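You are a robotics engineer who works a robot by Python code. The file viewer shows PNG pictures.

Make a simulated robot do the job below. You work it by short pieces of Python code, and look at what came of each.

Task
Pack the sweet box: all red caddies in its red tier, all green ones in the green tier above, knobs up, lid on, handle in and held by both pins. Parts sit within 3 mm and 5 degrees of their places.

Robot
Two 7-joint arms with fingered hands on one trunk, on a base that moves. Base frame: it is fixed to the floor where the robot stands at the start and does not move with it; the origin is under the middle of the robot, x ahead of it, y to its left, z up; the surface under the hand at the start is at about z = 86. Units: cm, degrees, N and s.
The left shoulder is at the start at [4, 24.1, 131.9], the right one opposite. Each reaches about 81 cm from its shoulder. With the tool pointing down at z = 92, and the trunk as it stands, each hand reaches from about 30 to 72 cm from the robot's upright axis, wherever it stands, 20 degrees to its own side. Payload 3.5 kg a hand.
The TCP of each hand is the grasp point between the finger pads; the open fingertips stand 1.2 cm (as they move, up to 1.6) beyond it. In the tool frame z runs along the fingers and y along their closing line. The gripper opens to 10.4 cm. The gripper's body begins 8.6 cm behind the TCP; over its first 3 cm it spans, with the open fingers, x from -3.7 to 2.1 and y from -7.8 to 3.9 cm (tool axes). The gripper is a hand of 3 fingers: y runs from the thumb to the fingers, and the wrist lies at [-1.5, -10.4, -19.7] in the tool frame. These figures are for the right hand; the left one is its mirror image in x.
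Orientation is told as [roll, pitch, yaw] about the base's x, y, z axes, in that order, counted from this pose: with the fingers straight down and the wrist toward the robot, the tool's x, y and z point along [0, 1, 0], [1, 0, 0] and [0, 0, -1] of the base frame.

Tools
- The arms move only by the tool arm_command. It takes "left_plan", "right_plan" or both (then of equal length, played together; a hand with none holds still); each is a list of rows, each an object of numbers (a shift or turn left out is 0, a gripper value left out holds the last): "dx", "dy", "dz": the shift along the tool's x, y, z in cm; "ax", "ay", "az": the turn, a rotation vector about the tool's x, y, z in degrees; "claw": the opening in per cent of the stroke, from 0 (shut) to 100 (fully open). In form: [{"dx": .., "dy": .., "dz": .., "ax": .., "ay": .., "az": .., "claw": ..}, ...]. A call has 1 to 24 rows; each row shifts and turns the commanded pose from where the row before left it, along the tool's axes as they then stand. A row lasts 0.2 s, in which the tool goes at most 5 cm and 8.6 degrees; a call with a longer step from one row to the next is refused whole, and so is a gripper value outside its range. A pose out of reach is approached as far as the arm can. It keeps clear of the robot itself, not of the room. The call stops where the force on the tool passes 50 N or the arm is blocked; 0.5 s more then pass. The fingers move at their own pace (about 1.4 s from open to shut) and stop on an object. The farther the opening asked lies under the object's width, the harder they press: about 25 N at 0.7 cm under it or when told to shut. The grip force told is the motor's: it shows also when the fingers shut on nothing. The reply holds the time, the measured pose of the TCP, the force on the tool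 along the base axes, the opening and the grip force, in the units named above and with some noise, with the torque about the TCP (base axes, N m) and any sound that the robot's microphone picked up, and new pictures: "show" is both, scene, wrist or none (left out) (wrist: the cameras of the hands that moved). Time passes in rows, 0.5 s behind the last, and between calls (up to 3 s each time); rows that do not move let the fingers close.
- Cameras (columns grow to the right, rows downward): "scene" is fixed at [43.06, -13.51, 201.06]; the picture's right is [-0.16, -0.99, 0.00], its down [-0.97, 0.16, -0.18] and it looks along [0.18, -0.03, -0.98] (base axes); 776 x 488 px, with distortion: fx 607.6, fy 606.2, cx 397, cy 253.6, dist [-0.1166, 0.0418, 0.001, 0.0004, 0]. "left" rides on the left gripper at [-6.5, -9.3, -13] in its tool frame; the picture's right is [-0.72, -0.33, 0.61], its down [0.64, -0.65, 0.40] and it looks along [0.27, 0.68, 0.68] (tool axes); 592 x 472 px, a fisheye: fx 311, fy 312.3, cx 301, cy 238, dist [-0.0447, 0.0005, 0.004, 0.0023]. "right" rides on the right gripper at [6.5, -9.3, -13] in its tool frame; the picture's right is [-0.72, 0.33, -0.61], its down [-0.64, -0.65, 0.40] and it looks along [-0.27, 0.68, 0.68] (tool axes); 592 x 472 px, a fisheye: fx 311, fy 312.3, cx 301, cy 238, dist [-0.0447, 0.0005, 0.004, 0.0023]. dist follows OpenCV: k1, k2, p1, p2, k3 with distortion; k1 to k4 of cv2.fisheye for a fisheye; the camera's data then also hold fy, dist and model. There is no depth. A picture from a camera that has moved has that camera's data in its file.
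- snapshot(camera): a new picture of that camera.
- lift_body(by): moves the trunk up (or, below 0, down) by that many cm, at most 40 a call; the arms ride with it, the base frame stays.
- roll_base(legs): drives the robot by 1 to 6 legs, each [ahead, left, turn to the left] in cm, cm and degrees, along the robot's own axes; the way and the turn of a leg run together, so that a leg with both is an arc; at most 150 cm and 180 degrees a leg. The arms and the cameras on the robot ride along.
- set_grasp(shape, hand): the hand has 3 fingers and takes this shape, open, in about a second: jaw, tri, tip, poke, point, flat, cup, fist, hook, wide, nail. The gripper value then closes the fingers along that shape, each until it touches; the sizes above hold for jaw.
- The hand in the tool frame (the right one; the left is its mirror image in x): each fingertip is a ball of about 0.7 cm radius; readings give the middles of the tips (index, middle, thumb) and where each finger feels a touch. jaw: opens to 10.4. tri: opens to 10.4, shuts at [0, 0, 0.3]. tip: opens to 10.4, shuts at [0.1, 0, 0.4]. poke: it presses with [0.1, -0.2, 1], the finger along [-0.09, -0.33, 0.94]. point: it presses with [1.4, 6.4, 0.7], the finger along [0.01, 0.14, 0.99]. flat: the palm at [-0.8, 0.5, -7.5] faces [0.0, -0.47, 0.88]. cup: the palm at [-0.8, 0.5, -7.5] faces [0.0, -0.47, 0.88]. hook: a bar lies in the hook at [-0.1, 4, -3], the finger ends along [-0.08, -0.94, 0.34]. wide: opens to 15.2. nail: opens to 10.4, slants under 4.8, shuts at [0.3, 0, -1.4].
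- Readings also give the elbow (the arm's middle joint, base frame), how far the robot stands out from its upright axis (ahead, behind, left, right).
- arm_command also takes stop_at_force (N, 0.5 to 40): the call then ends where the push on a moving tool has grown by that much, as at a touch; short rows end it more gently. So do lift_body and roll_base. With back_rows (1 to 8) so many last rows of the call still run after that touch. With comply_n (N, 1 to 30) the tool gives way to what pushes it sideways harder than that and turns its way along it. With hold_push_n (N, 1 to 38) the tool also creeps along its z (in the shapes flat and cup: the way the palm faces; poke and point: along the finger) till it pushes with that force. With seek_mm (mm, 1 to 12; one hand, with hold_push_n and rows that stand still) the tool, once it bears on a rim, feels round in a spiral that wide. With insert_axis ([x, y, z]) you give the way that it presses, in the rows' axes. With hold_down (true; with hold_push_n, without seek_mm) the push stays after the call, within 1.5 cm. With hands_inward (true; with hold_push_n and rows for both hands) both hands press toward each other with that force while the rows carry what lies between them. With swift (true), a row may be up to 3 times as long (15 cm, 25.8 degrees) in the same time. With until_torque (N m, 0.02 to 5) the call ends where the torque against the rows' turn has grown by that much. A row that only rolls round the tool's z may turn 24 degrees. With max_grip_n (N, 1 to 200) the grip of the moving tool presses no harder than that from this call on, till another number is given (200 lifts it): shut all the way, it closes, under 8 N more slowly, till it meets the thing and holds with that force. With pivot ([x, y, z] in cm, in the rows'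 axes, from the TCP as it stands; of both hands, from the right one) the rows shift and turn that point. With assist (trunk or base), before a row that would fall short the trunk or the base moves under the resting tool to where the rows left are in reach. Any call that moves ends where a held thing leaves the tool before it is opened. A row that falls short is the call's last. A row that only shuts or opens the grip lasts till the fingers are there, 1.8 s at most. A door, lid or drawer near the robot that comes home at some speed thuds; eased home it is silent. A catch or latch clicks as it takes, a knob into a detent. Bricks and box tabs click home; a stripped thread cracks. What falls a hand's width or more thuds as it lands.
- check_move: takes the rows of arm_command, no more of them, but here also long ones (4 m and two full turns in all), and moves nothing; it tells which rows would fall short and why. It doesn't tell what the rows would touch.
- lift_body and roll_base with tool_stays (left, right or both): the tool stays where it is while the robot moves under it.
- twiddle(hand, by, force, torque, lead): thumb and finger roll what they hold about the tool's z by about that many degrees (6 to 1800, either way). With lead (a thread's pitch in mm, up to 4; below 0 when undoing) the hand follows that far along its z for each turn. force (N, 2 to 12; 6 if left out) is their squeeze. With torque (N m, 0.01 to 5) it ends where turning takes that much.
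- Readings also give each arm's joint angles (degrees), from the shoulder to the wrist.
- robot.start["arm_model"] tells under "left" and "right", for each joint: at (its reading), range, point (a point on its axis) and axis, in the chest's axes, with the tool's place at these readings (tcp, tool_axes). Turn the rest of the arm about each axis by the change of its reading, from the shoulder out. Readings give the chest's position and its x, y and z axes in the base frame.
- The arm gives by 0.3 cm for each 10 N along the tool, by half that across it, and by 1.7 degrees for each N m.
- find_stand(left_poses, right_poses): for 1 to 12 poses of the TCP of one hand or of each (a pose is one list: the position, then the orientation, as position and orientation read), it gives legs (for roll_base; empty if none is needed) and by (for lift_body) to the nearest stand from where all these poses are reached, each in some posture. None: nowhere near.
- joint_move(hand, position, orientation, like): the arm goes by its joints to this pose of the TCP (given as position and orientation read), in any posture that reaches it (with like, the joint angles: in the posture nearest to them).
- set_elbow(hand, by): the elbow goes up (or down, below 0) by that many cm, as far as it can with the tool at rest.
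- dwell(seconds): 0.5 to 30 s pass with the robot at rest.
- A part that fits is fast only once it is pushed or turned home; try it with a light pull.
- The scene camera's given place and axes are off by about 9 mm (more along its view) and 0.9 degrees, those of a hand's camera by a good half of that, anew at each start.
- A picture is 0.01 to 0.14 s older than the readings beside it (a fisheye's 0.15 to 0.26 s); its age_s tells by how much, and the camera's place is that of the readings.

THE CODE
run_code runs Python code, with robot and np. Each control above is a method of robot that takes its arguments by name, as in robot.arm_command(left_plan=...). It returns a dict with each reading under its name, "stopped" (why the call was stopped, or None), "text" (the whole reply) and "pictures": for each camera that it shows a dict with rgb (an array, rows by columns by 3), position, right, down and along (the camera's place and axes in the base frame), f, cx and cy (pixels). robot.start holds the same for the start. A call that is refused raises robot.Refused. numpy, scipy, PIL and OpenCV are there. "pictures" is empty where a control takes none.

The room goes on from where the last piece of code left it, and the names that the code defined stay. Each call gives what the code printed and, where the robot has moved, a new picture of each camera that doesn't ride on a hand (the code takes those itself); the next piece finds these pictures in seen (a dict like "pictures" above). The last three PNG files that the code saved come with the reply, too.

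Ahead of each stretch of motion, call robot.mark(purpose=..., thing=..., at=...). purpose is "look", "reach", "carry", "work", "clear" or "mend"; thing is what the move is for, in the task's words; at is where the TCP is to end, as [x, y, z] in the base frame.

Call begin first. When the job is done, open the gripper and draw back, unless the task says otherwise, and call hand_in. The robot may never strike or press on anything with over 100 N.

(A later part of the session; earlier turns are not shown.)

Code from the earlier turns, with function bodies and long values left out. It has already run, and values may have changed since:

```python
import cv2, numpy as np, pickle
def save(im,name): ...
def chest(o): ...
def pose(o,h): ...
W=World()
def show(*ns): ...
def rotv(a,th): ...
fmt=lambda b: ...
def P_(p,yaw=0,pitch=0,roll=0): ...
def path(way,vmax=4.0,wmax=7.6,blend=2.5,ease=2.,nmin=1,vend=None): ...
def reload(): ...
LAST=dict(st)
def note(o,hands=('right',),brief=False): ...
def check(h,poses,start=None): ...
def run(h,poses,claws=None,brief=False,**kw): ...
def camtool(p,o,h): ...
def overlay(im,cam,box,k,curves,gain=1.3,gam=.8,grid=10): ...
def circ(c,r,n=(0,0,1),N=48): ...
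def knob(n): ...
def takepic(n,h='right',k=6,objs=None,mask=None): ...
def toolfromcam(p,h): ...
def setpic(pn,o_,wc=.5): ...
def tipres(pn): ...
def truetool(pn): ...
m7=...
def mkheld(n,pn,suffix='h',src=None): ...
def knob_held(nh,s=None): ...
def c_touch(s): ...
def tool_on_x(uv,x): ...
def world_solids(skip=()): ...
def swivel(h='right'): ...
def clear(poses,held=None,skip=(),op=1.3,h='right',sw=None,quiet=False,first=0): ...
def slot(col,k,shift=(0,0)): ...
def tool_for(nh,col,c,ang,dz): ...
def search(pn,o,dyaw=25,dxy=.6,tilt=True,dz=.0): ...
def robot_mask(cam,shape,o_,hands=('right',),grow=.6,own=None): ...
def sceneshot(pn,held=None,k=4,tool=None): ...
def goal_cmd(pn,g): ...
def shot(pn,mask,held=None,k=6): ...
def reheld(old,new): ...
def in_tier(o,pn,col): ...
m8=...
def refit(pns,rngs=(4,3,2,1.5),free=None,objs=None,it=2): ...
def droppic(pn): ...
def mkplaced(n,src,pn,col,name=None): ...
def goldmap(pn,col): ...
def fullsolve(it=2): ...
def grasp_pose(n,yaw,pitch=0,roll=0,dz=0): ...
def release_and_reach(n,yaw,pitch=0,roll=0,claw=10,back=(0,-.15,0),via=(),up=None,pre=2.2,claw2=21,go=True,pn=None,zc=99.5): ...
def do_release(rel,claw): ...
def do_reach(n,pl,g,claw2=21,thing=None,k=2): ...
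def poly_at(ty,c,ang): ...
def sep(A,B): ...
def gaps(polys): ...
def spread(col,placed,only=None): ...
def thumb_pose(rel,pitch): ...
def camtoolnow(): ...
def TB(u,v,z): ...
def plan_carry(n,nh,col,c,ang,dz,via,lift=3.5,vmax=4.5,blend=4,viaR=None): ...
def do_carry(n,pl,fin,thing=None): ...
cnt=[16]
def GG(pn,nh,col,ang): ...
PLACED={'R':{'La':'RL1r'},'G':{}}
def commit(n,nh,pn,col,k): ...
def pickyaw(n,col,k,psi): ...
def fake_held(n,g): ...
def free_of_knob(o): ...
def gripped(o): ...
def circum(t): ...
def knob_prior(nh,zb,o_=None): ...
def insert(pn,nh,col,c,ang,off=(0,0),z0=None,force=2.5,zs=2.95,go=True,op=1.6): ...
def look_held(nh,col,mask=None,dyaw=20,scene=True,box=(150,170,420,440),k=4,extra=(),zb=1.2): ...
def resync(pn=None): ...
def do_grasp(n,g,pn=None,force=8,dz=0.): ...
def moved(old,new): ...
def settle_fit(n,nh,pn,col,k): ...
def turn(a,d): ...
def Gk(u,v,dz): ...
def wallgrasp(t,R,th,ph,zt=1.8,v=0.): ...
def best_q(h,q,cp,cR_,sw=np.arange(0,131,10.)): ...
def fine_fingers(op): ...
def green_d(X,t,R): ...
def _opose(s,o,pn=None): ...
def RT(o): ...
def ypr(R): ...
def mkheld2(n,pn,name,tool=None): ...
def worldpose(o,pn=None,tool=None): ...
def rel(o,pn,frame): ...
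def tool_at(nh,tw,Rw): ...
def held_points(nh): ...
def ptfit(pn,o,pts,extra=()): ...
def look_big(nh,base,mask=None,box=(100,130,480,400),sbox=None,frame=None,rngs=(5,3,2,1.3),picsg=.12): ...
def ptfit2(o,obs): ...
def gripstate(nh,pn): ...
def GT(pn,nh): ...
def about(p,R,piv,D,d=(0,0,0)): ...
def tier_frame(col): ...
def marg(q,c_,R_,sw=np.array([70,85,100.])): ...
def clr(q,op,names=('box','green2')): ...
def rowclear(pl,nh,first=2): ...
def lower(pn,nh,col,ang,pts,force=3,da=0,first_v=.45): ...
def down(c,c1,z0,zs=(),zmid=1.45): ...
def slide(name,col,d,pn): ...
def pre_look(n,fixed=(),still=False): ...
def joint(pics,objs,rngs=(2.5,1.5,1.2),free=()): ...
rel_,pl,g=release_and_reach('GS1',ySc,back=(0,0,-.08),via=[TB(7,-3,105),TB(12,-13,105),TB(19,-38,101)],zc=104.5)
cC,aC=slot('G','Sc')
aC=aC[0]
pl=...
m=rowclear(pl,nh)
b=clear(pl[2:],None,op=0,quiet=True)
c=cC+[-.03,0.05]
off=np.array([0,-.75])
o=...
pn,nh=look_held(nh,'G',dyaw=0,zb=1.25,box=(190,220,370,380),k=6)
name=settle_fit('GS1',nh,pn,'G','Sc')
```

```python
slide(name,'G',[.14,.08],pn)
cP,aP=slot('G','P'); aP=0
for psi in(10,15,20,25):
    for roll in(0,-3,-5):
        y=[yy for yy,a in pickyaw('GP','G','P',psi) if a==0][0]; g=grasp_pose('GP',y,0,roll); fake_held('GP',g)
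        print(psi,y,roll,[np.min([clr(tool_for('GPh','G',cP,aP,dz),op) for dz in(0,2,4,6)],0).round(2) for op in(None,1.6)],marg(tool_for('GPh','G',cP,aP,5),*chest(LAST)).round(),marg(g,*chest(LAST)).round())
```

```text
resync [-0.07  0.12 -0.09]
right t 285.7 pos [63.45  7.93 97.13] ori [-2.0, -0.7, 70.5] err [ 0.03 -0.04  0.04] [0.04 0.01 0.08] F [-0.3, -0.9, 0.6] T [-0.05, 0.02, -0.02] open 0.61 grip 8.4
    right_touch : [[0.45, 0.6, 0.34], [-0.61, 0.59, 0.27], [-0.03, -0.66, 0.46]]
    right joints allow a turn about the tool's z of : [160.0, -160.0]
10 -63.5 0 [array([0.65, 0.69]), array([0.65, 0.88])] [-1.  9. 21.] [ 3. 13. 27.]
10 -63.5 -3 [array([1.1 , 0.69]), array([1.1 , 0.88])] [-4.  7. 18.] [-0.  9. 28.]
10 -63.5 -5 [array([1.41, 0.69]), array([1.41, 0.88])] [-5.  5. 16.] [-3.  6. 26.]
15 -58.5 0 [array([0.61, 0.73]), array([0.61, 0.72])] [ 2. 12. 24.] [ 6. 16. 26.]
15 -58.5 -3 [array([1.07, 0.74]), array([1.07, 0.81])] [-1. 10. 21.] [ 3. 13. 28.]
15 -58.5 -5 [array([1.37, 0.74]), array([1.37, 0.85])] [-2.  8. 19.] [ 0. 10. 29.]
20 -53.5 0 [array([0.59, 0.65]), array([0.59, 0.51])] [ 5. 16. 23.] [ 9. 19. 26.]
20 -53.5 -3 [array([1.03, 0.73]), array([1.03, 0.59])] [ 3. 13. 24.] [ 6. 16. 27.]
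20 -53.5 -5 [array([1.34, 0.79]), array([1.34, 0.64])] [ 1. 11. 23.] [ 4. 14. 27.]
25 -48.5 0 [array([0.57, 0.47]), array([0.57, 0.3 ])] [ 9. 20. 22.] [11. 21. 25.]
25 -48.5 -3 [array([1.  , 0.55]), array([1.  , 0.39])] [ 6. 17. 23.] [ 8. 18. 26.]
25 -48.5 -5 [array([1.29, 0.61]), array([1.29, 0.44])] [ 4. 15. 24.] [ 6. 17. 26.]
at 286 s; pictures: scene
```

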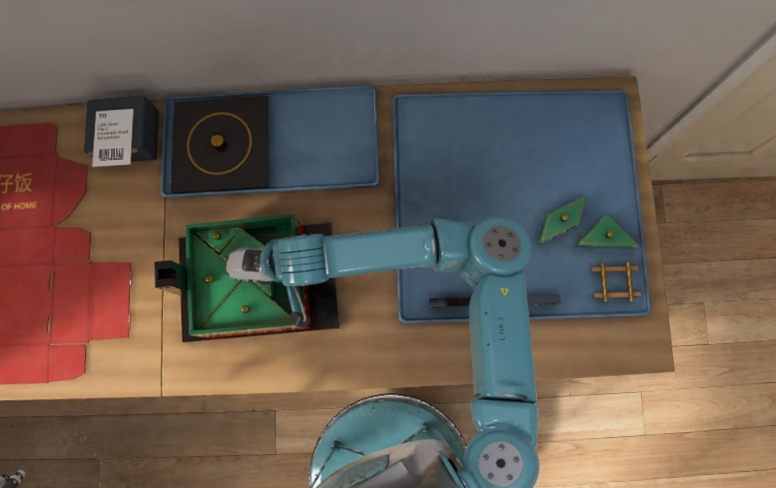

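```python
yP=[yy for yy,a in pickyaw('GP','G','P',22) if a==0][0]; print(yP)
rel_,pl,g=release_and_reach('GP',yP,0,-2,back=(0,0,-.08),via=[TB(2,-3.5,108),TB(3,-12,109),TB(4.5,-45,103)],zc=105.5)
for q in pl[1:8]: print({k:v[:2] for k,v in clear([q],None,op=2.2,quiet=True).items()})
b=clear(pl[1:-2],None,op=2.2,quiet=True)
if min(v[0] for v in b.values())>1.4:
  o=do_release(rel_,17); print(free_of_knob(o))
  if free_of_knob(o):
    o=do_reach('GP',pl,g); print(swivel())
    pn=pre_look('GP',['GS1p'])
    save(W.draw(pn,(120,170,420,470),3,1.3,.75),'a.png')
```

```text
-51.5
rows 19
clear {'tips': (0.89, 'GP1', 18), 'hand': (2.73, 'box11', 1), 'arm': (11.77, 'box11', 1)} swivel 76.0 min joint margin 7
check: every row is in reach
{'tips': (2.88, 'box11'), 'hand': (2.57, 'box11'), 'arm': (11.77, 'box11')}
{'tips': (3.65, 'box11'), 'hand': (4.37, 'box11'), 'arm': (15.25, 'box13')}
{'tips': (3.45, 'box12'), 'hand': (5.52, 'box12'), 'arm': (17.6, 'box13')}
{'tips': (2.45, 'box12'), 'hand': (5.68, 'box12'), 'arm': (19.33, 'box11')}
{'tips': (2.94, 'box12'), 'hand': (6.21, 'box13'), 'arm': (20.7, 'box13')}
{'tips': (3.76, 'box13'), 'hand': (6.32, 'box12'), 'arm': (20.97, 'GL2p0')}
{'tips': (7.27, 'box12'), 'hand': (8.37, 'box12'), 'arm': (21.53, 'GP1')}
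right t 287.1 pos [63.47  7.94 97.13] ori [-2.1, -0.7, 70.4] err [ 0.06 -0.03 -0.04] [ 0.01 -0.08 -0.02] F [-0.5, -0.1, 0.1] T [-0.01, -0.01, -0.02] open 1.71 grip 0.1
   q [81.8, 37.5, -72.1, 107.6, 65.6, -66.0, 19.7] elbow [57.69, -29.89, 111.97] tips [[0.85, 1.53, 0.42], [-0.86, 1.47, 0.42], [0.0, -1.61, 0.27]]
    right joints allow a turn about the tool's z of : [160.0, -160.0]
True
right t 291.4 pos [ 65.43 -48.45  92.59] ori [-1.6, 0.0, -51.3] err [ 0.25 -0.09 -0.21] [ 0.25 -0.31  0.2 ] F [0.6, 0.6, 0.2] T [0.0, 0.03, -0.02] open 2.2 grip 0.0
   q [75.8, 106.6, -84.4, 118.5, 49.4, -75.2, 96.3] elbow [34.65, -53.65, 120.42] tips [[0.92, 1.81, 0.36], [-0.96, 1.86, 0.45], [-0.02, -1.85, 0.35]]
    right joints allow a turn about the tool's z of : [100.0, -50.0]
104.0
Sc GS1p dev [ 0.09 -0.05] deg -0.1 13
pic:R70 [ 0.05 -0.14 -0.17  0.26 -0.07  0.09] +- [0.05 0.06 0.03 0.14 0.13 0.13]
pose:GP [ 65.3  -48.49   0.   -73.5    0.     0.  ] +- [0.   0.   0.   0.04 0.   0.  ]
at 291 s; pictures: scene, b.png, a.png
```

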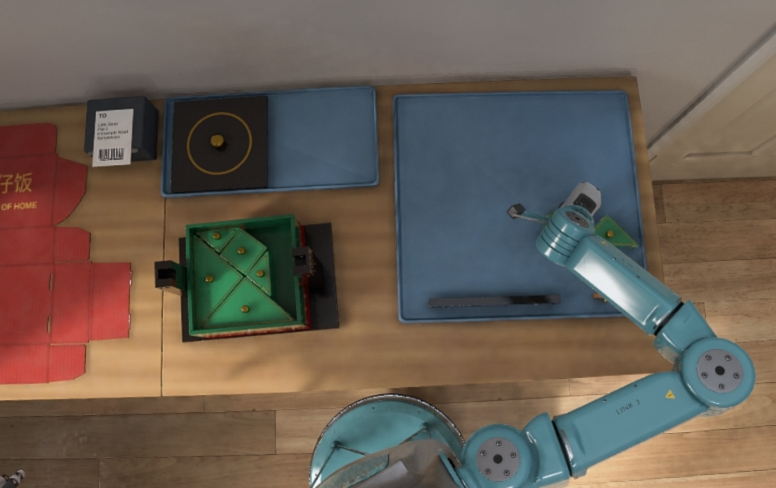

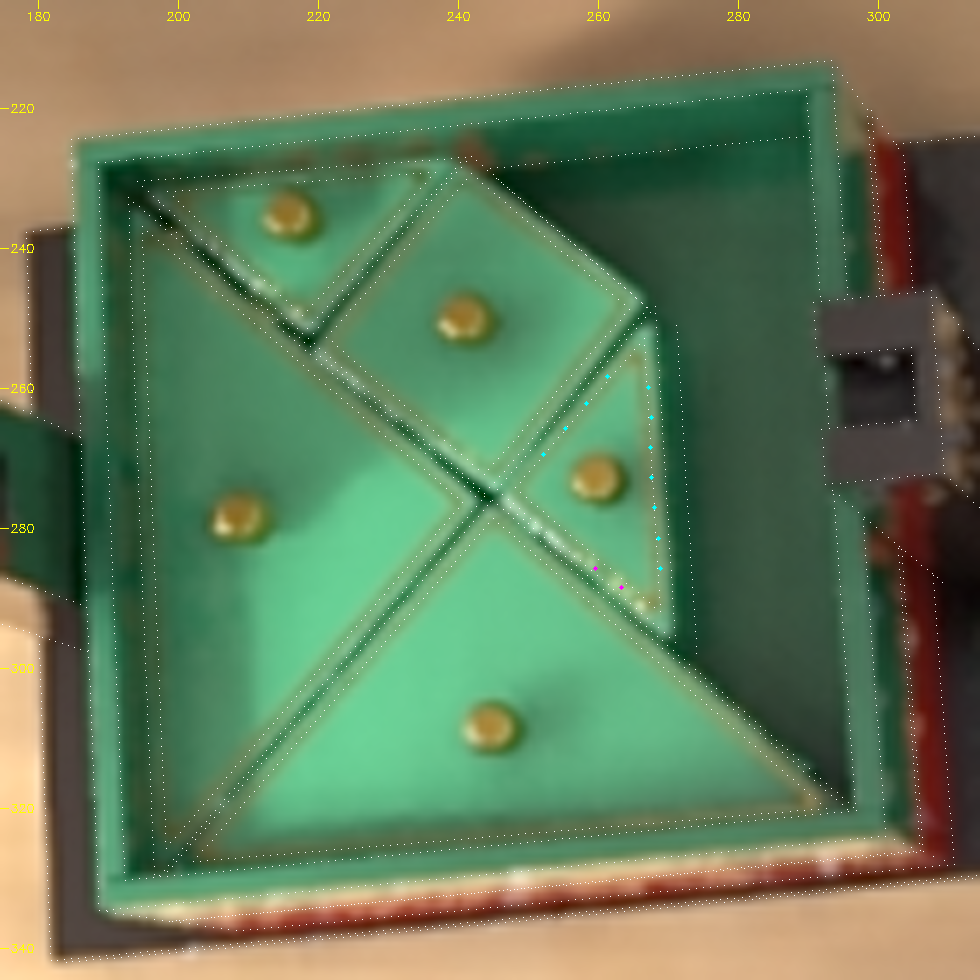

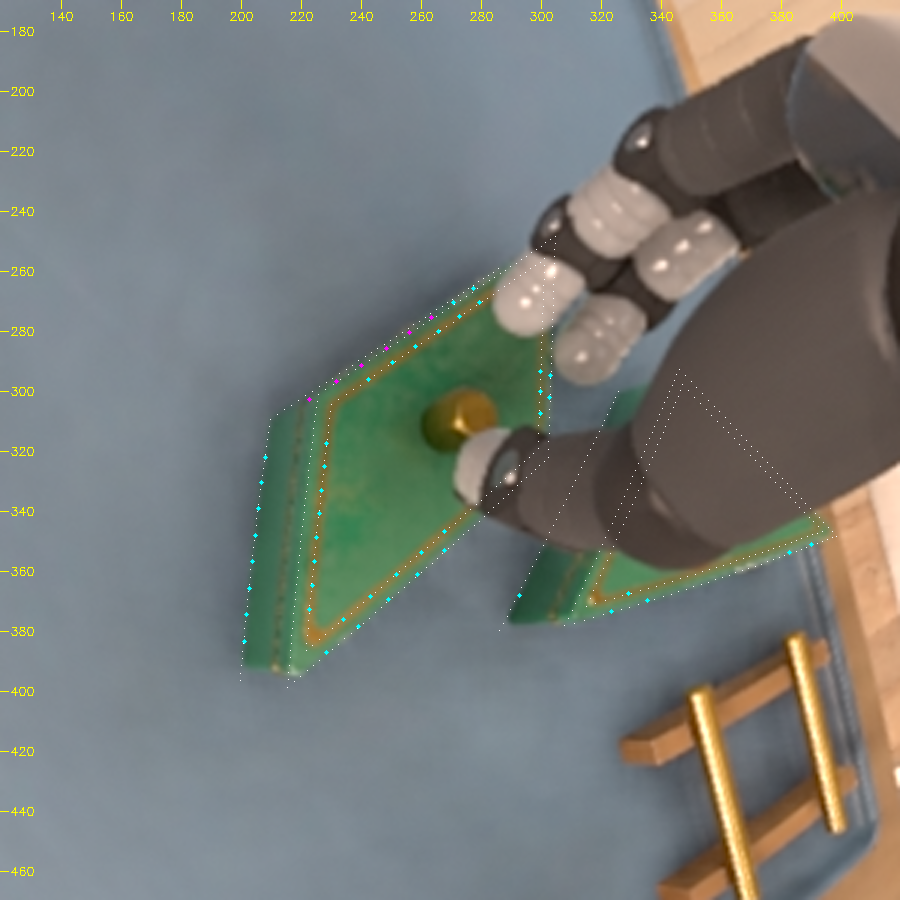

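```python
o=do_grasp('GP',g,pn); print(gripped(o))
nh='GPh'
pl,hov=plan_carry('GP',nh,'G',cP+[.6,.5],aP,5.3,[TB(8,-45,102),TB(13,-19,105),TB(12,-6.5,105),TB(3,-4.2,105)],lift=4.5,viaR=None)
m=rowclear(pl,nh); c=check('right',pl); b=clear(pl[2:],None,op=0,sw=85)
```

```text
resync [ 0.15 -0.07 -0.13]
right t 293.6 pos [ 65.22 -48.32  90.61] ori [-2.3, 0.0, -51.2] err [0.04 0.04 0.01] [-0.19  0.23  0.3 ] F [-0.3, -1.0, 0.8] T [-0.03, 0.0, 0.01] open 0.61 grip 5.5
   q [74.1, 105.1, -86.5, 117.7, 47.2, -73.7, 98.9] elbow [35.46, -53.52, 120.31] tips [[0.81, 1.16, 0.35], [-0.86, 1.05, 0.36], [0.04, -1.07, 0.27]]
    left_mean force : [0.13, -0.02, 0.13]
    right_mean force : [0.28, -0.31, 0.45]
    right_touch : [[0.48, 0.75, 0.39], [-0.53, 0.7, 0.41], [0.11, -0.57, 0.31]]
    right joints allow a turn about the tool's z of : [100.0, -50.0]
True
rows 19 hover [ 61.52   4.94 102.48] [-2.  -0.  17.7]
clear {'tips': (2.32, 'box10', 18), 'hand': (2.75, 'box11', 18), 'held': (0.84, 'green22', 18), 'arm': (15.21, 'box11', 18)} swivel 106.0 min joint margin 18
check: every row is in reach
[(5.76, 'GM0'), (8.45, 'table'), (10.3, 'table'), (11.55, 'table'), (12.1, 'table'), (12.58, 'table'), (13.06, 'table'), (12.09, 'box13'), (8.79, 'box10'), (5.82, 'box10'), (3.51, 'green22'), (3.07, 'green22'), (3.07, 'green21'), (3.06, 'green21'), (2.81, 'box12'), (1.72, 'green22'), (0.84, 'green22')]
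check: every row is in reach
clear {'tips': (2.32, 'box10', 16), 'hand': (2.75, 'box11', 16), 'arm': (13.78, 'box11', 16)} swivel 85 min joint margin 13
at 294 s; pictures: scene
```

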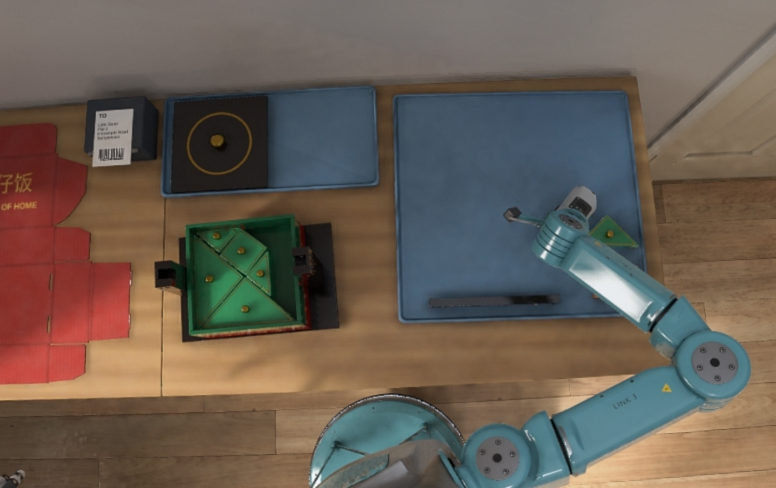

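```python
o=do_carry('GP',pl,tool_for(nh,'G',cP,aP,0)[0]); print(swivel())
pn,nh=look_held(nh,'G',dyaw=12,extra=['pose:GS1p'],box=(130,160,420,450),k=3.6); print(in_tier('GS1p',pn,'G')[:2])
```

```text
right t 297.9 pos [ 61.51   5.01 102.29] ori [-1.9, -0.1, 17.4] err [-0.01  0.07 -0.19] [ 0.13 -0.06 -0.3 ] F [0.3, 0.2, -0.1] T [0.01, 0.01, 0.01] open 0.52 grip 7.9
   q [94.5, 30.2, -77.9, 118.8, 54.1, -101.7, 84.8] elbow [58.6, -25.5, 116.73] tips [[0.91, 1.11, 0.46], [-0.88, 0.93, 0.35], [-0.04, -1.02, 0.35]]
    right_touch : [[0.56, 0.8, 0.22], [-0.3, 0.7, 0.34], [0.13, -0.43, 0.25]]
    right joints allow a turn about the tool's z of : [120.0, -220.0]
right t 298.4 pos [ 61.52   4.99 102.28] ori [-1.9, 0.0, 17.4] err [ 0.    0.05 -0.2 ] [ 0.1   0.03 -0.3 ] F [-0.6, 0.1, -0.6] T [0.0, 0.02, 0.04] open 0.52 grip 8.1
    left_mean force : [-0.14, 0.23, 0.18]
    right_mean force : [-0.06, -0.27, -0.36]
    right_touch : [[0.67, 0.82, 0.35], [-0.44, 0.7, 0.45], [0.1, -0.37, 0.28]]
82.0
search (np.float64(2.37), array([ 0.07,  0.04, -0.15, -1.88,  1.78,  4.33]))
pic:R71 [-0.14 -0.09  0.14  0.09  0.03  0.04] +- [0.01 0.01 0.01 0.03 0.03 0.03]
pose:GPh71 [  0.35   0.27  -3.99 -21.56   3.25  -1.31] +- [0.02 0.01 0.04 0.15 0.21 0.35]
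in tier [-1.61 -5.94  4.92] 0.27 [ 1.74 -0.78] knob [0.07 0.27 0.56] n 70
(array([-0.03, -2.97,  0.  ]), np.float64(0.17718358837149956))
at 298 s; pictures: scene, a.png
```

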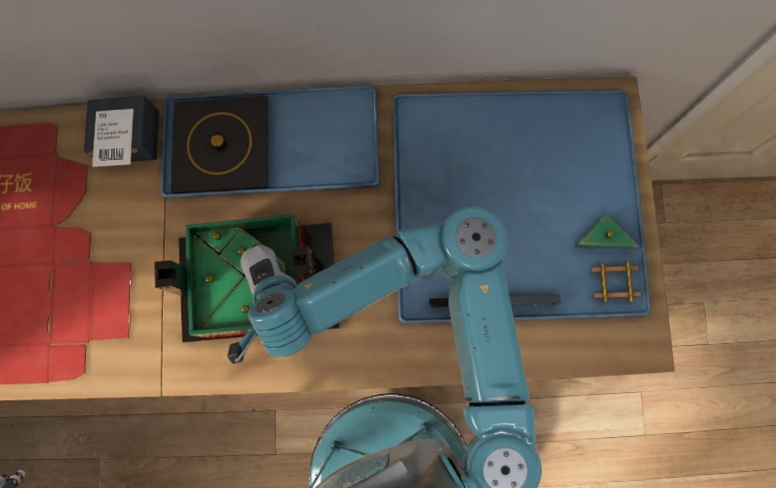

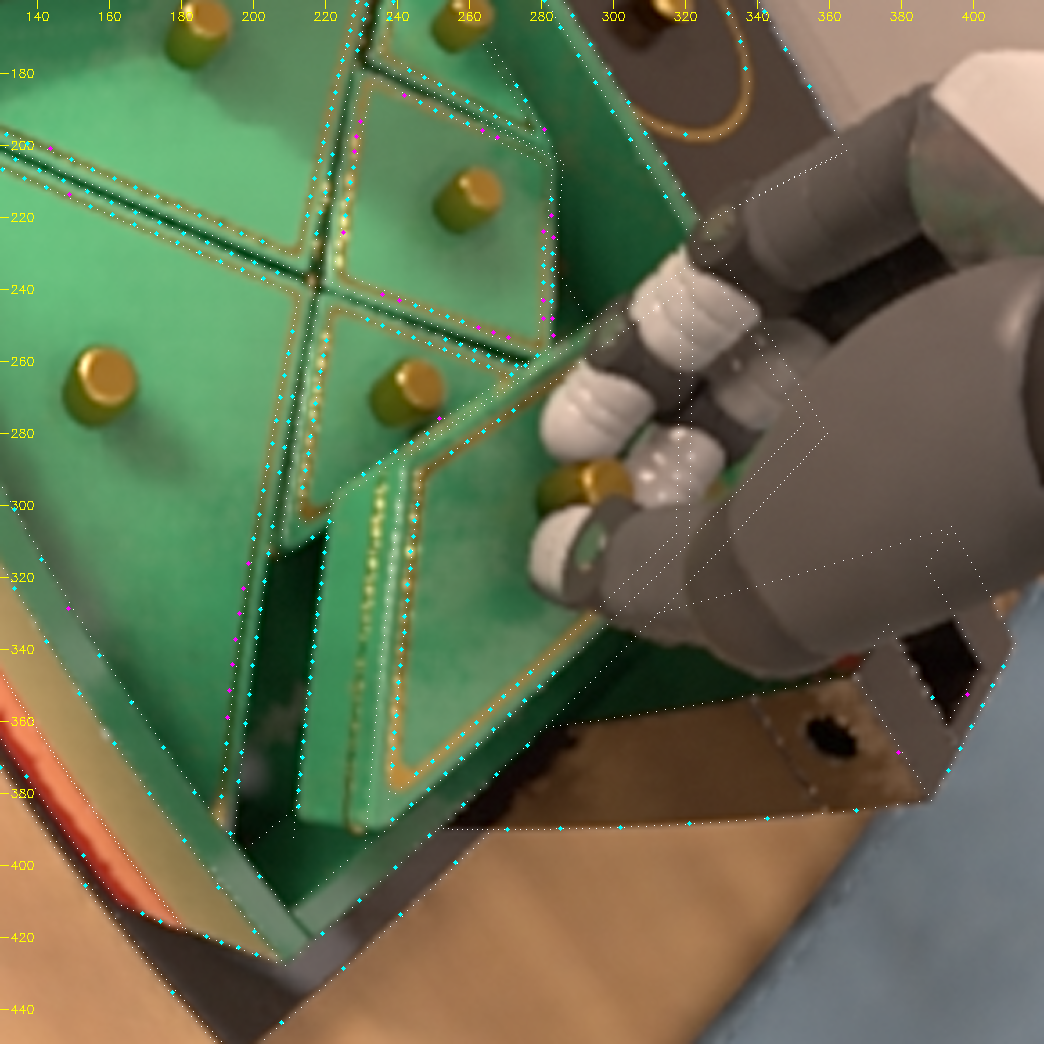

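```python
pts=[(-1.7,-6.3,4.65),(-1.72,-6.5,4.25),(-1.75,-6.65,3.8),(-1.78,-6.73,3.35),(-1.8,-6.74,2.95),(-1.8,-6.74,2.68),(-1.8,-6.74,2.42),(-1.8,-6.74,2.1),(-1.85,-6.74,1.65),(-1.97,-6.74,1.2),(-2.1,-6.75,.78),(-2.22,-6.75,.42)]+[(-2.25,-6.75,z) for z in(.2,.06,-.06,-.18,-.3,-.42,-.54)]
o=lower(pn,nh,'G',aP,pts)
pn,nh=look_held(nh,'G',dyaw=0,zb=1.35,box=(130,160,420,450),k=3.6)
```

```text
right t 303.0 pos [60.88  4.39 97.33] ori [-3.2, 1.6, 17.5] err [-0.    0.09  0.31] [0.05 0.26 0.09] F [0.2, 0.4, 1.2] T [-0.01, 0.02, -0.01] open 0.51 grip 8.1
    right_touch : [[0.61, 0.67, 0.25], [-0.45, 0.65, 0.4], [0.09, -0.38, 0.3]]
    right joints allow a turn about the tool's z of : [100.0, -230.0]
    stopped in row 20 (right hand) : the force on the tool changed by as much as was asked; the commanded pose now lies on the row's line, as far along as the tool got
   STOPPED: stopped in row 20 (right hand): the force on the tool changed by as much as was asked; the commanded pose now lies on the row's line, as far along as the tool got
right t 303.5 pos [60.89  4.39 97.29] ori [-3.2, 1.7, 17.6] err [ 0.01  0.   -0.04] [-0.03  0.1   0.1 ] F [0.6, -0.4, 0.4] T [0.03, -0.01, -0.02] open 0.78 grip 8.3
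    left_mean force : [0.09, 0.11, -0.48]
    right_mean force : [0.24, -0.27, 0.18]
    right_touch : [[0.59, 0.65, 0.26], [-0.45, 0.58, 0.33], [0.06, -0.5, 0.37]]
pic:R72 [-0.15 -0.03  0.17  0.06  0.05  0.02] +- [0.01 0.01 0.01 0.03 0.03 0.03]
pose:GPh72 [  0.41   0.24  -3.93 -21.61   2.94  -2.37] +- [0.14 0.09 0.06 0.78 1.5  1.98]
in tier [-2.08 -6.69 -0.01] 0.28 [ 0.04 -0.86] knob [0.07 0.27 0.5 ] n 31
at 303 s; pictures: scene, a.png
```

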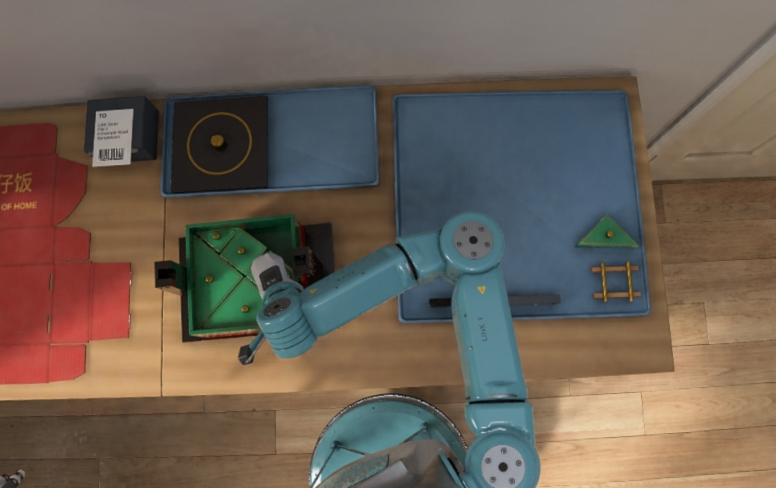

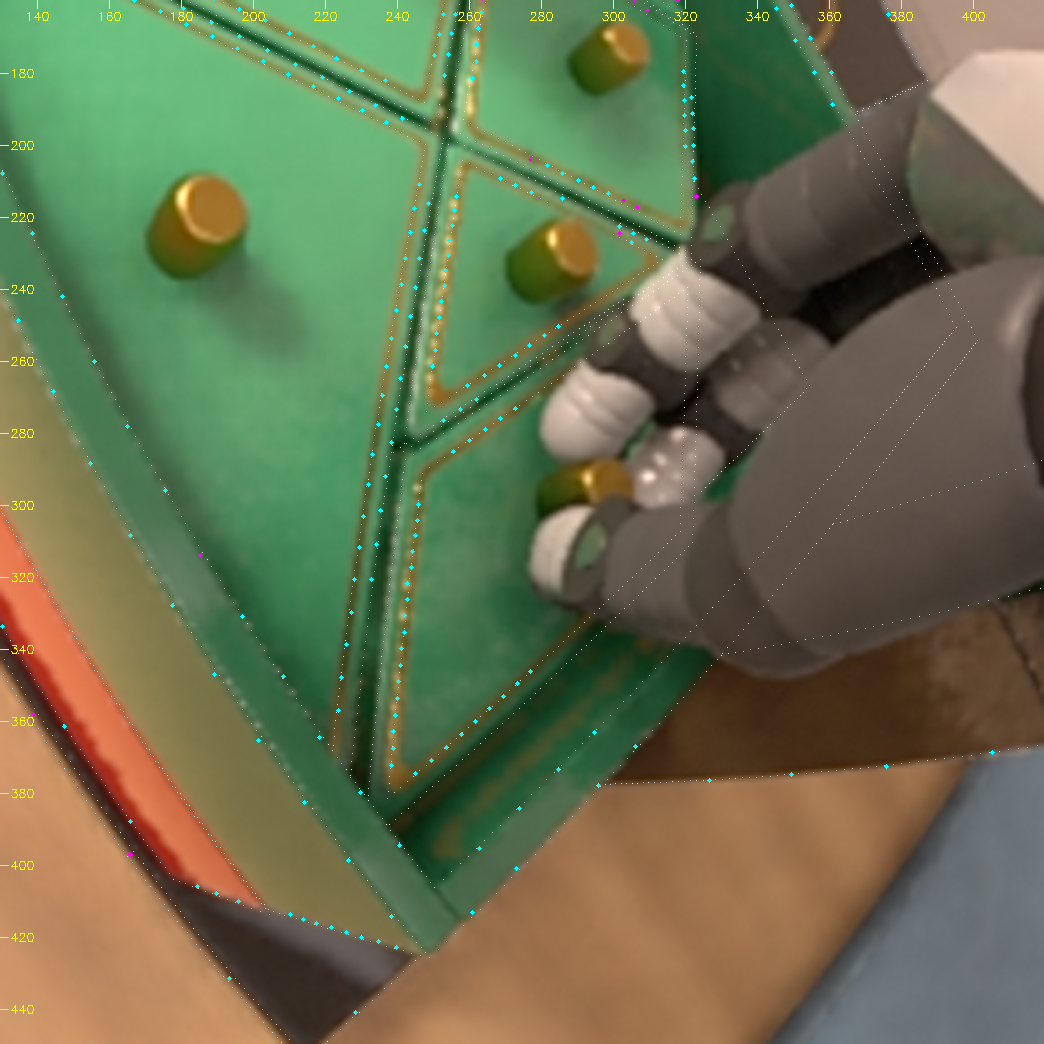

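```python
name=settle_fit('GP',nh,pn,'G','P')
joint(['R71','R72'],list(PLACED['G'].values()))
pls={k:in_tier(v,pn,'G') for k,v in PLACED['G'].items()}; print(spread('G',pls))
cM,aM=slot('G','M'); aM=aM[0]
for psi in(45,50,55,60,65):
    for pitch,roll in((0,0),(0,-3)):
        y=pickyaw('GM','G','M',psi)[0][0]; g=grasp_pose('GM',y,pitch,roll); fake_held('GM',g)
        print(psi,y,roll,[np.min([clr(tool_for('GMh','G',cM,aM,dz),op) for dz in(0,2,4,6)],0).round(2) for op in(None,1.4)],marg(tool_for('GMh','G',cM,aM,5),*chest(LAST)).round(),marg(g,*chest(LAST),np.array([85,100,110,120.])).round())
```

```text
GPp (array([-2.15, -6.69,  0.  ]), np.float64(-0.05908054782794471)) nominal (array([-2.25, -6.76]), [0, 180]) 29
La GL1p dev [-0.13  0.14] 0.19 deg -0.0 [0.01 0.01]
Lb GL2p dev [-0.03  0.03] 0.04 deg -0.6 [0.01 0.01]
Se GS2p dev [0.01 0.  ] 0.01 deg -2.2 [0.01 0.02]
Q GSqp dev [-0.08  0.14] 0.16 deg 3.2 [0.01 0.01]
Sc GS1p dev [-0.02  0.03] 0.03 deg 0.0 [0.01 0.01]
P GPp dev [0.11 0.07] 0.13 deg -0.0 [0.01 0.01]
({'M': (array([ 0., -0.]), np.float64(0.0))}, {('M', 'far'): np.float64(0.14), ('M', 'right'): np.float64(0.14), ('M', 'Se'): np.float64(0.51), ('M', 'Q'): np.float64(0.15), ('M', 'Sc'): np.float64(0.38), ('M', 'P'): np.float64(0.13)})
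45 78.5 0 [array([0.31, 0.23]), array([ 0.31, -0.42])] [32. 39. 39.] [21. 27. 24. 15.]
45 78.5 -3 [array([0.43, 0.28]), array([ 0.43, -0.36])] [30. 39. 39.] [24. 30. 24. 14.]
50 83.5 0 [array([0.27, 0.28]), array([ 0.27, -0.31])] [35. 40. 40.] [16. 24. 25. 16.]
50 83.5 -3 [array([0.3 , 0.34]), array([ 0.3 , -0.25])] [33. 39. 39.] [21. 27. 24. 15.]
55 88.5 0 [array([0.29, 0.3 ]), array([ 0.29, -0.17])] [38. 41. 41.] [10. 20. 24. 17.]
55 88.5 -3 [array([0.22, 0.35]), array([ 0.22, -0.11])] [36. 40. 40.] [17. 23. 25. 16.]
60 93.5 0 [array([0.37, 0.2 ]), array([ 0.37, -0.03])] [40. 43. 43.] [ 2. 12. 20. 19.]
60 93.5 -3 [array([0.21, 0.25]), array([0.21, 0.01])] [38. 41. 41.] [11. 20. 23. 18.]
65 98.5 0 [array([0.51, 0.13]), array([ 0.51, -0.1 ])] [41. 44. 44.] [-8. -3. 17. 20.]
65 98.5 -3 [array([0.26, 0.16]), array([ 0.26, -0.08])] [40. 43. 43.] [ 4. 15. 20. 19.]
at 303 s; pictures: none, as the robot has not moved
```

```python
slide(name,'G',[-.13,-.03],pn)
yM=pickyaw('GM','G','M',58)[0][0]; print(yM)
rel_,pl,g=release_and_reach('GM',yM,0,-1,back=(0.05,0,-.08),via=[TB(-3.5,-7,108),TB(-4,-15,108.5),TB(0,-52,103)],zc=106)
for q in pl[0:8]: print({k:v[:2] for k,v in clear([q],None,op=2.2,quiet=True).items()})
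b=clear(pl[2:-2],None,op=2.2,quiet=True); c=check('right',pl+[g])
if min(v[0] for v in b.values())>1.2 and 'every row' in c['text']:
  o=do_release(rel_,17); print(free_of_knob(o))
  if free_of_knob(o):
    o=do_reach('GM',pl,g); print(swivel())
    pn=pre_look('GM',['GPp'])
    save(W.draw(pn,(0,100,420,472),2.5,1.3,.75),'a.png')
```

```text
resync [ 0.01  0.04 -0.02]
right t 303.9 pos [60.96  4.47 97.2 ] ori [-3.2, 1.7, 17.6] err [ 0.22  0.06 -0.11] [0.01 0.04 0.04] F [-0.2, -0.4, -0.4] T [0.01, 0.02, 0.01] open 0.81 grip 8.3
    right_touch : [[0.54, 0.65, 0.2], [-0.42, 0.6, 0.33], [0.02, -0.46, 0.31]]
    right joints allow a turn about the tool's z of : [100.0, -230.0]
91.5
rows 19
clear {'tips': (0.9, 'GM1', 18), 'hand': (2.64, 'box12', 1), 'arm': (13.33, 'box13', 1)} swivel 82.0 min joint margin 5
check: every row is in reach
{'tips': (0.19, 'GPp1'), 'hand': (1.93, 'box11'), 'arm': (10.8, 'box11')}
{'tips': (2.29, 'box10'), 'hand': (2.72, 'box12'), 'arm': (13.33, 'box13')}
{'tips': (2.42, 'box11'), 'hand': (4.88, 'box12'), 'arm': (16.9, 'box11')}
{'tips': (2.02, 'box11'), 'hand': (5.42, 'box12'), 'arm': (20.11, 'box11')}
{'tips': (2.23, 'box13'), 'hand': (5.42, 'box11'), 'arm': (21.94, 'GL2p0')}
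{'tips': (4.37, 'box11'), 'hand': (5.81, 'box13'), 'arm': (22.67, 'GL2p0')}
{'tips': (7.78, 'box11'), 'hand': (8.27, 'box13'), 'arm': (22.66, 'GL2p0')}
{'tips': (11.72, 'box13'), 'hand': (11.76, 'box11'), 'arm': (22.64, 'GL2p0')}
check: every row is in reach
right t 305.4 pos [60.72  4.4  97.06] ori [-3.2, 1.7, 17.6] err [-0.01 -0.06 -0.33] [0.01 0.04 0.04] F [0.0, 0.2, 0.0] T [0.05, 0.01, -0.01] open 1.84 grip 0.0
   q [89.1, 30.6, -81.5, 119.7, 49.0, -100.0, 86.1] elbow [58.15, -25.89, 114.04] tips [[0.93, 1.56, 0.34], [-0.94, 1.6, 0.43], [-0.12, -1.55, 0.37]]
    right joints allow a turn about the tool's z of : [100.0, -230.0]
True
right t 309.6 pos [ 60.65 -56.63  92.83] ori [-1.4, 0.1, 91.6] err [-0.06 -0.15  0.03] [-0.09 -0.4   0.1 ] F [-0.5, 0.8, -0.5] T [-0.05, 0.02, 0.0] open 2.12 grip 0.0
   q [87.2, 97.8, -96.0, 51.6, 135.0, -94.4, -119.8] elbow [38.58, -52.46, 118.15] tips [[0.9, 1.82, 0.33], [-0.86, 1.79, 0.47], [-0.02, -1.98, 0.31]]
    right joints allow a turn about the tool's z of : [100.0, -70.0]
106.0
P GPp dev [-0.1   0.17] deg -0.7 21
pic:R73 [ 0.62 -0.56 -0.66 -0.49 -0.31 -0.04] +- [0.03 0.04 0.04 0.07 0.06 0.07]
pose:GM [  60.69  -56.31    0.   -101.3     0.      0.  ] +- [0.01 0.01 0.   0.1  0.   0.  ]
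at 310 s; pictures: scene, b.png, a.png
```

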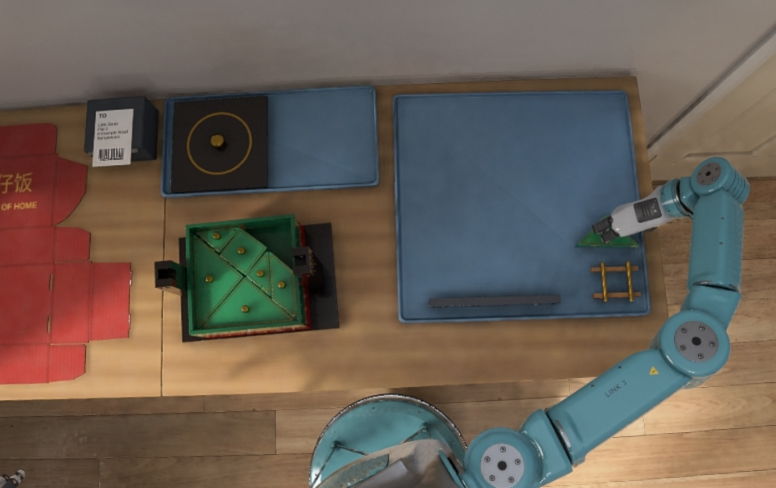

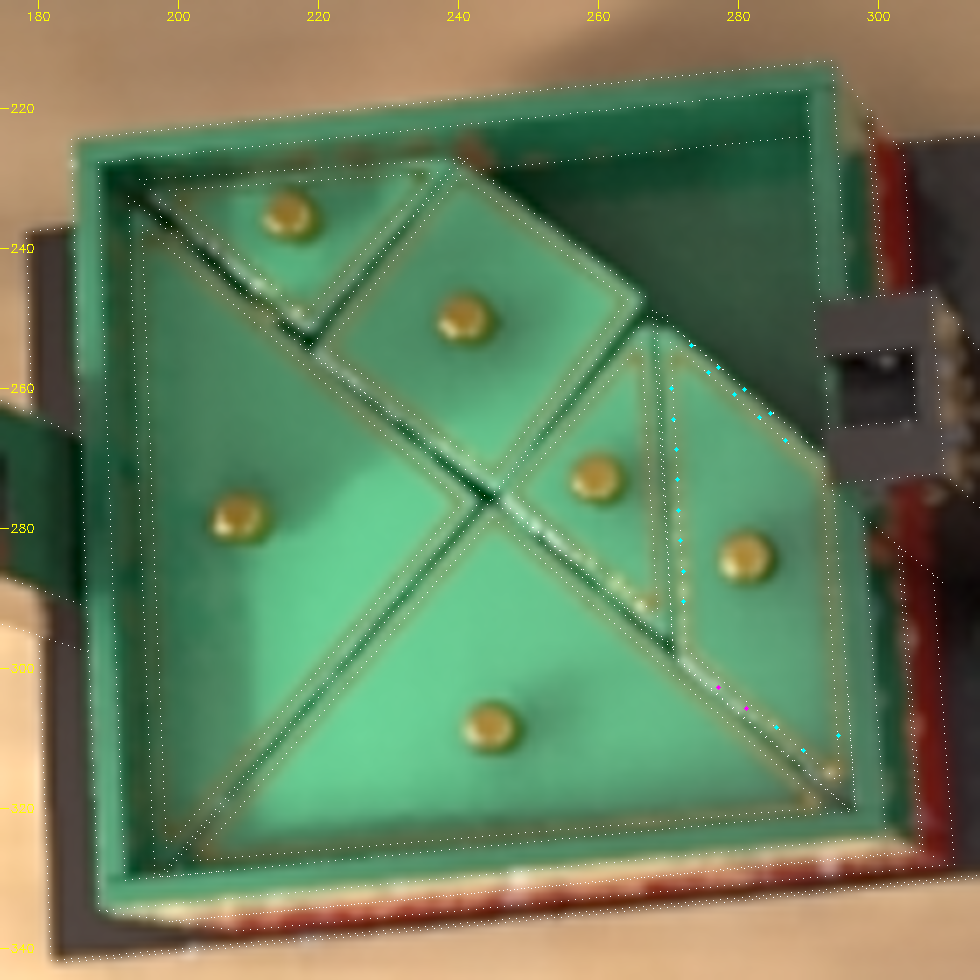

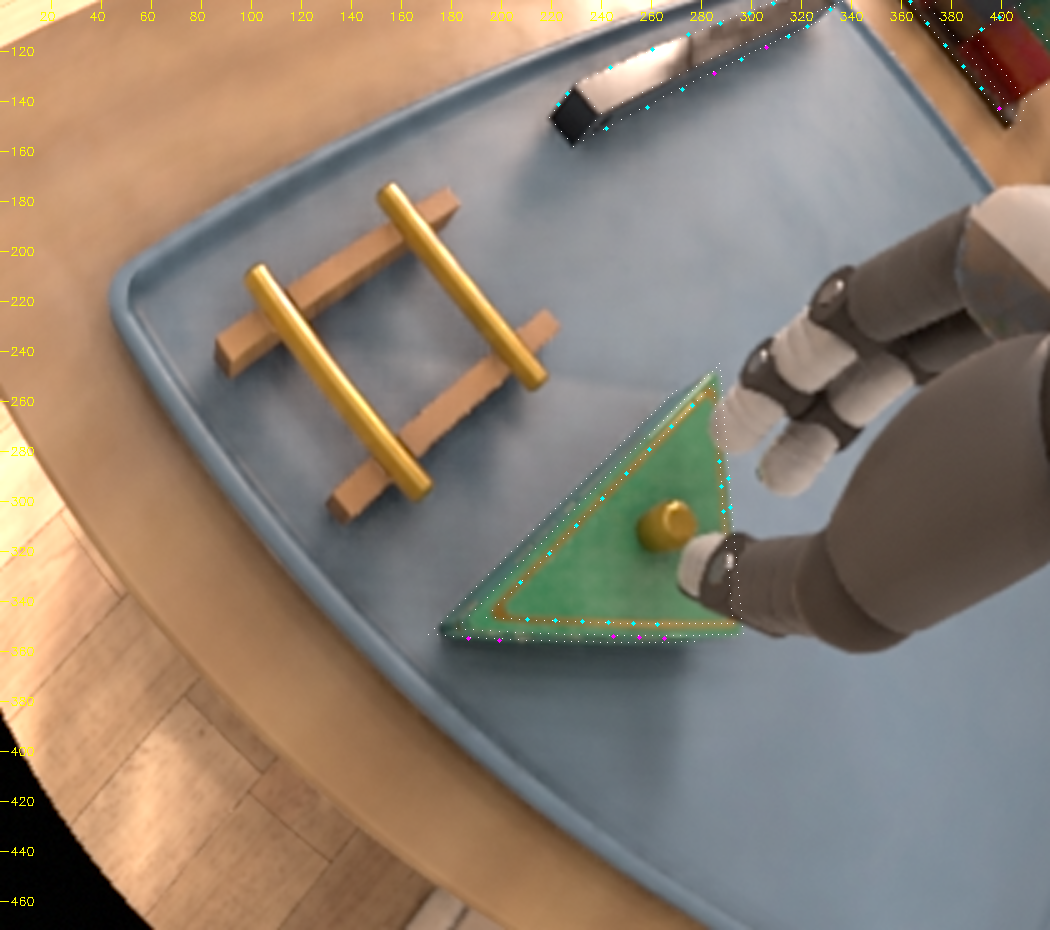

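```python
o=robot.dwell(seconds=.5); note(o,brief=True); droppic(pn)
pn=pre_look('GM'); PINPIC=[pn,'R70']
print(truetool(pn)[0]-pose(LAST,'right')[0])
o=do_grasp('GM',g,pn); print(gripped(o))
nh='GMh'
pl,hov=plan_carry('GM',nh,'G',cM+[-.4,.4],aM,5.3,[TB(5,-58,101),TB(13,-24,105.5),TB(12.5,-9,105.3),TB(7.5,-5,105)],lift=4.5)
m=rowclear(pl,nh); c=check('right',pl); b=clear(pl[2:],None,op=0,sw=80)
cnt[0]+=1; shot('R%d'%cnt[0],m7|m8); PINPIC.append('R%d'%cnt[0]); W.pic[PINPIC[-1]]['objs']=['GM','bar','box','green2']; refit([PINPIC[-1]],(3,2,1.3),free=['pic:'+PINPIC[-1]]); show('pic:'+PINPIC[-1])
```

```text
right t 310.1 pos [ 60.65 -56.64  92.83] ori [-1.3, 0.3, 91.3] err [-0.06 -0.16  0.03] [-0.29 -0.31 -0.2 ] F [-0.1, -0.1, -0.4] T [0.0, 0.02, 0.0] open 2.12 grip 0.0
    left_mean force : [0.16, -0.21, 0.17]
    right_mean force : [0.07, 0.15, -0.1]
pic:R74 [-0.01 -0.09 -0.18 -0.27  0.07 -0.06] +- [0.02 0.03 0.04 0.05 0.04 0.05]
pose:GM [  60.69  -56.31    0.   -101.39    0.      0.  ] +- [0.01 0.01 0.   0.1  0.   0.  ]
[-0.12  0.    0.15]
resync [-0.13 -0.12  0.08]
right t 312.4 pos [ 60.8  -56.49  90.56] ori [-1.0, -0.2, 91.5] err [ 0.09 -0.01 -0.04] [0.2  0.01 0.  ] F [0.4, 0.5, 0.1] T [0.02, 0.02, -0.02] open 0.76 grip 8.1
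   q [84.9, 95.7, -100.8, 49.4, 139.9, -91.6, -123.4] elbow [39.73, -52.48, 117.56] tips [[0.89, 0.8, 0.39], [-0.93, 0.93, 0.3], [0.01, -1.08, 0.18]]
    left_mean force : [0.12, -0.25, 0.14]
    right_mean force : [0.09, 0.03, 0.14]
    right_touch : [[0.46, 0.52, 0.25], [-0.49, 0.63, 0.37], [-0.02, -0.61, 0.31]]
    right joints allow a turn about the tool's z of : [150.0, -60.0]
True
rows 19 hover [ 68.88   4.97 102.48] [-1.  -0.  53.6]
clear {'tips': (2.0, 'box12', 18), 'hand': (1.7, 'box12', 18), 'held': (0.77, 'green21', 18), 'arm': (13.15, 'box13', 18)} swivel 112.0 min joint margin 19
check: every row is in reach
[(6.95, 'table'), (9.15, 'table'), (10.6, 'table'), (11.22, 'table'), (11.78, 'table'), (12.34, 'table'), (12.9, 'table'), (13.46, 'table'), (13.77, 'GS2p0'), (10.02, 'GS2p0'), (6.56, 'GS2p0'), (5.7, 'GS2p0'), (4.23, 'green21'), (3.34, 'green22'), (1.21, 'box10'), (1.55, 'green21'), (0.77, 'green21')]
check: every row is in reach
clear {'tips': (2.0, 'box12', 16), 'hand': (1.7, 'box12', 16), 'arm': (13.15, 'box13', 16)} swivel 80 min joint margin 13
pic:R75 [-0.12 -0.09  0.1  -0.03 -0.06  0.15] +- [0.02 0.03 0.03 0.05 0.04 0.05]
at 312 s; pictures: scene
```

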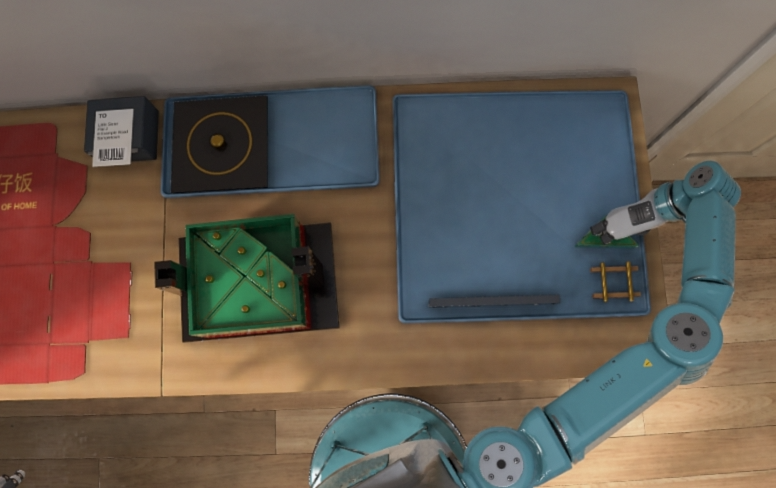

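```python
pl,hov=plan_carry('GM',nh,'G',cM+[-.5,.6],aM,5.3,[TB(5,-58,101),TB(14,-24,105.5),TB(13.5,-6.5,105.3),TB(8,-3.6,105)],lift=4.5)
m=rowclear(pl,nh); c=check('right',pl)
if m>1.5 and 'every row' in c['text']:
    o=do_carry('GM',pl,tool_for(nh,'G',cM,aM,0)[0]); print(swivel())
    pn,nh=look_held(nh,'G',dyaw=12,extra=['pose:GPp'],box=(130,160,420,450),k=3.6); print(in_tier('GPp',pn,'G')[:2])
```

```text
rows 20 hover [ 68.79   5.17 102.48] [-1.  -0.  53.6]
clear {'tips': (2.09, 'box12', 19), 'hand': (1.79, 'box12', 19), 'held': (0.84, 'green21', 19), 'arm': (13.12, 'box12', 19)} swivel 112.0 min joint margin 19
check: every row is in reach
[(6.89, 'table'), (9.05, 'table'), (10.55, 'table'), (11.17, 'table'), (11.72, 'table'), (12.27, 'table'), (12.81, 'table'), (13.36, 'table'), (13.91, 'table'), (10.22, 'GS2p0'), (7.2, 'GS2p0'), (6.49, 'GS2p0'), (5.25, 'green22'), (3.66, 'green21'), (3.31, 'green22'), (2.69, 'box10'), (1.54, 'green21'), (0.84, 'green21')]
check: every row is in reach
right t 316.9 pos [ 68.95   5.27 102.37] ori [-0.8, 0.0, 53.6] err [ 0.16  0.1  -0.11] [ 0.12  0.16 -0.  ] F [0.4, 0.5, -0.9] T [0.03, 0.01, 0.0] open 0.59 grip 8.2
   q [102.4, 41.0, -88.2, 102.2, 73.5, -62.2, 33.9] elbow [57.75, -31.06, 120.11] tips [[0.89, 0.8, 0.39], [-0.93, 1.02, 0.38], [0.05, -1.11, 0.28]]
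    right_touch : [[0.54, 0.48, 0.29], [-0.43, 0.56, 0.43], [0.05, -0.65, 0.27]]
    right joints allow a turn about the tool's z of : [160.0, -110.0]
right t 317.4 pos [ 68.97   5.26 102.38] ori [-0.8, 0.1, 53.7] err [ 0.18  0.09 -0.1 ] [0.04 0.22 0.1 ] F [-0.1, 0.2, -1.1] T [0.01, 0.0, -0.02] open 0.59 grip 7.6
    left_mean force : [0.09, -0.27, -0.18]
    right_mean force : [0.07, 0.12, -0.89]
    right_touch : [[0.48, 0.57, 0.23], [-0.45, 0.59, 0.48], [0.05, -0.61, 0.32]]
90.0
search (np.float64(2.13), array([-0.32,  0.32, -0.19,  0.25,  7.28,  1.6 ]))
pic:R76 [-0.21 -0.11  0.16 -0.01  0.03  0.01] +- [0.01 0.01 0.01 0.03 0.02 0.03]
pose:GMh76 [ -0.03   0.9   -4.11 167.71  10.29  -1.86] +- [0.04 0.06 0.08 0.16 0.88 0.51]
in tier [ 4.85 -4.97  4.91] -134.26 [6.59 7.02] knob [ 0.29 -0.14  0.73] n 43
(array([-2.36, -6.62,  0.  ]), np.float64(-0.3538162365940053))
at 317 s; pictures: scene, a.png
```

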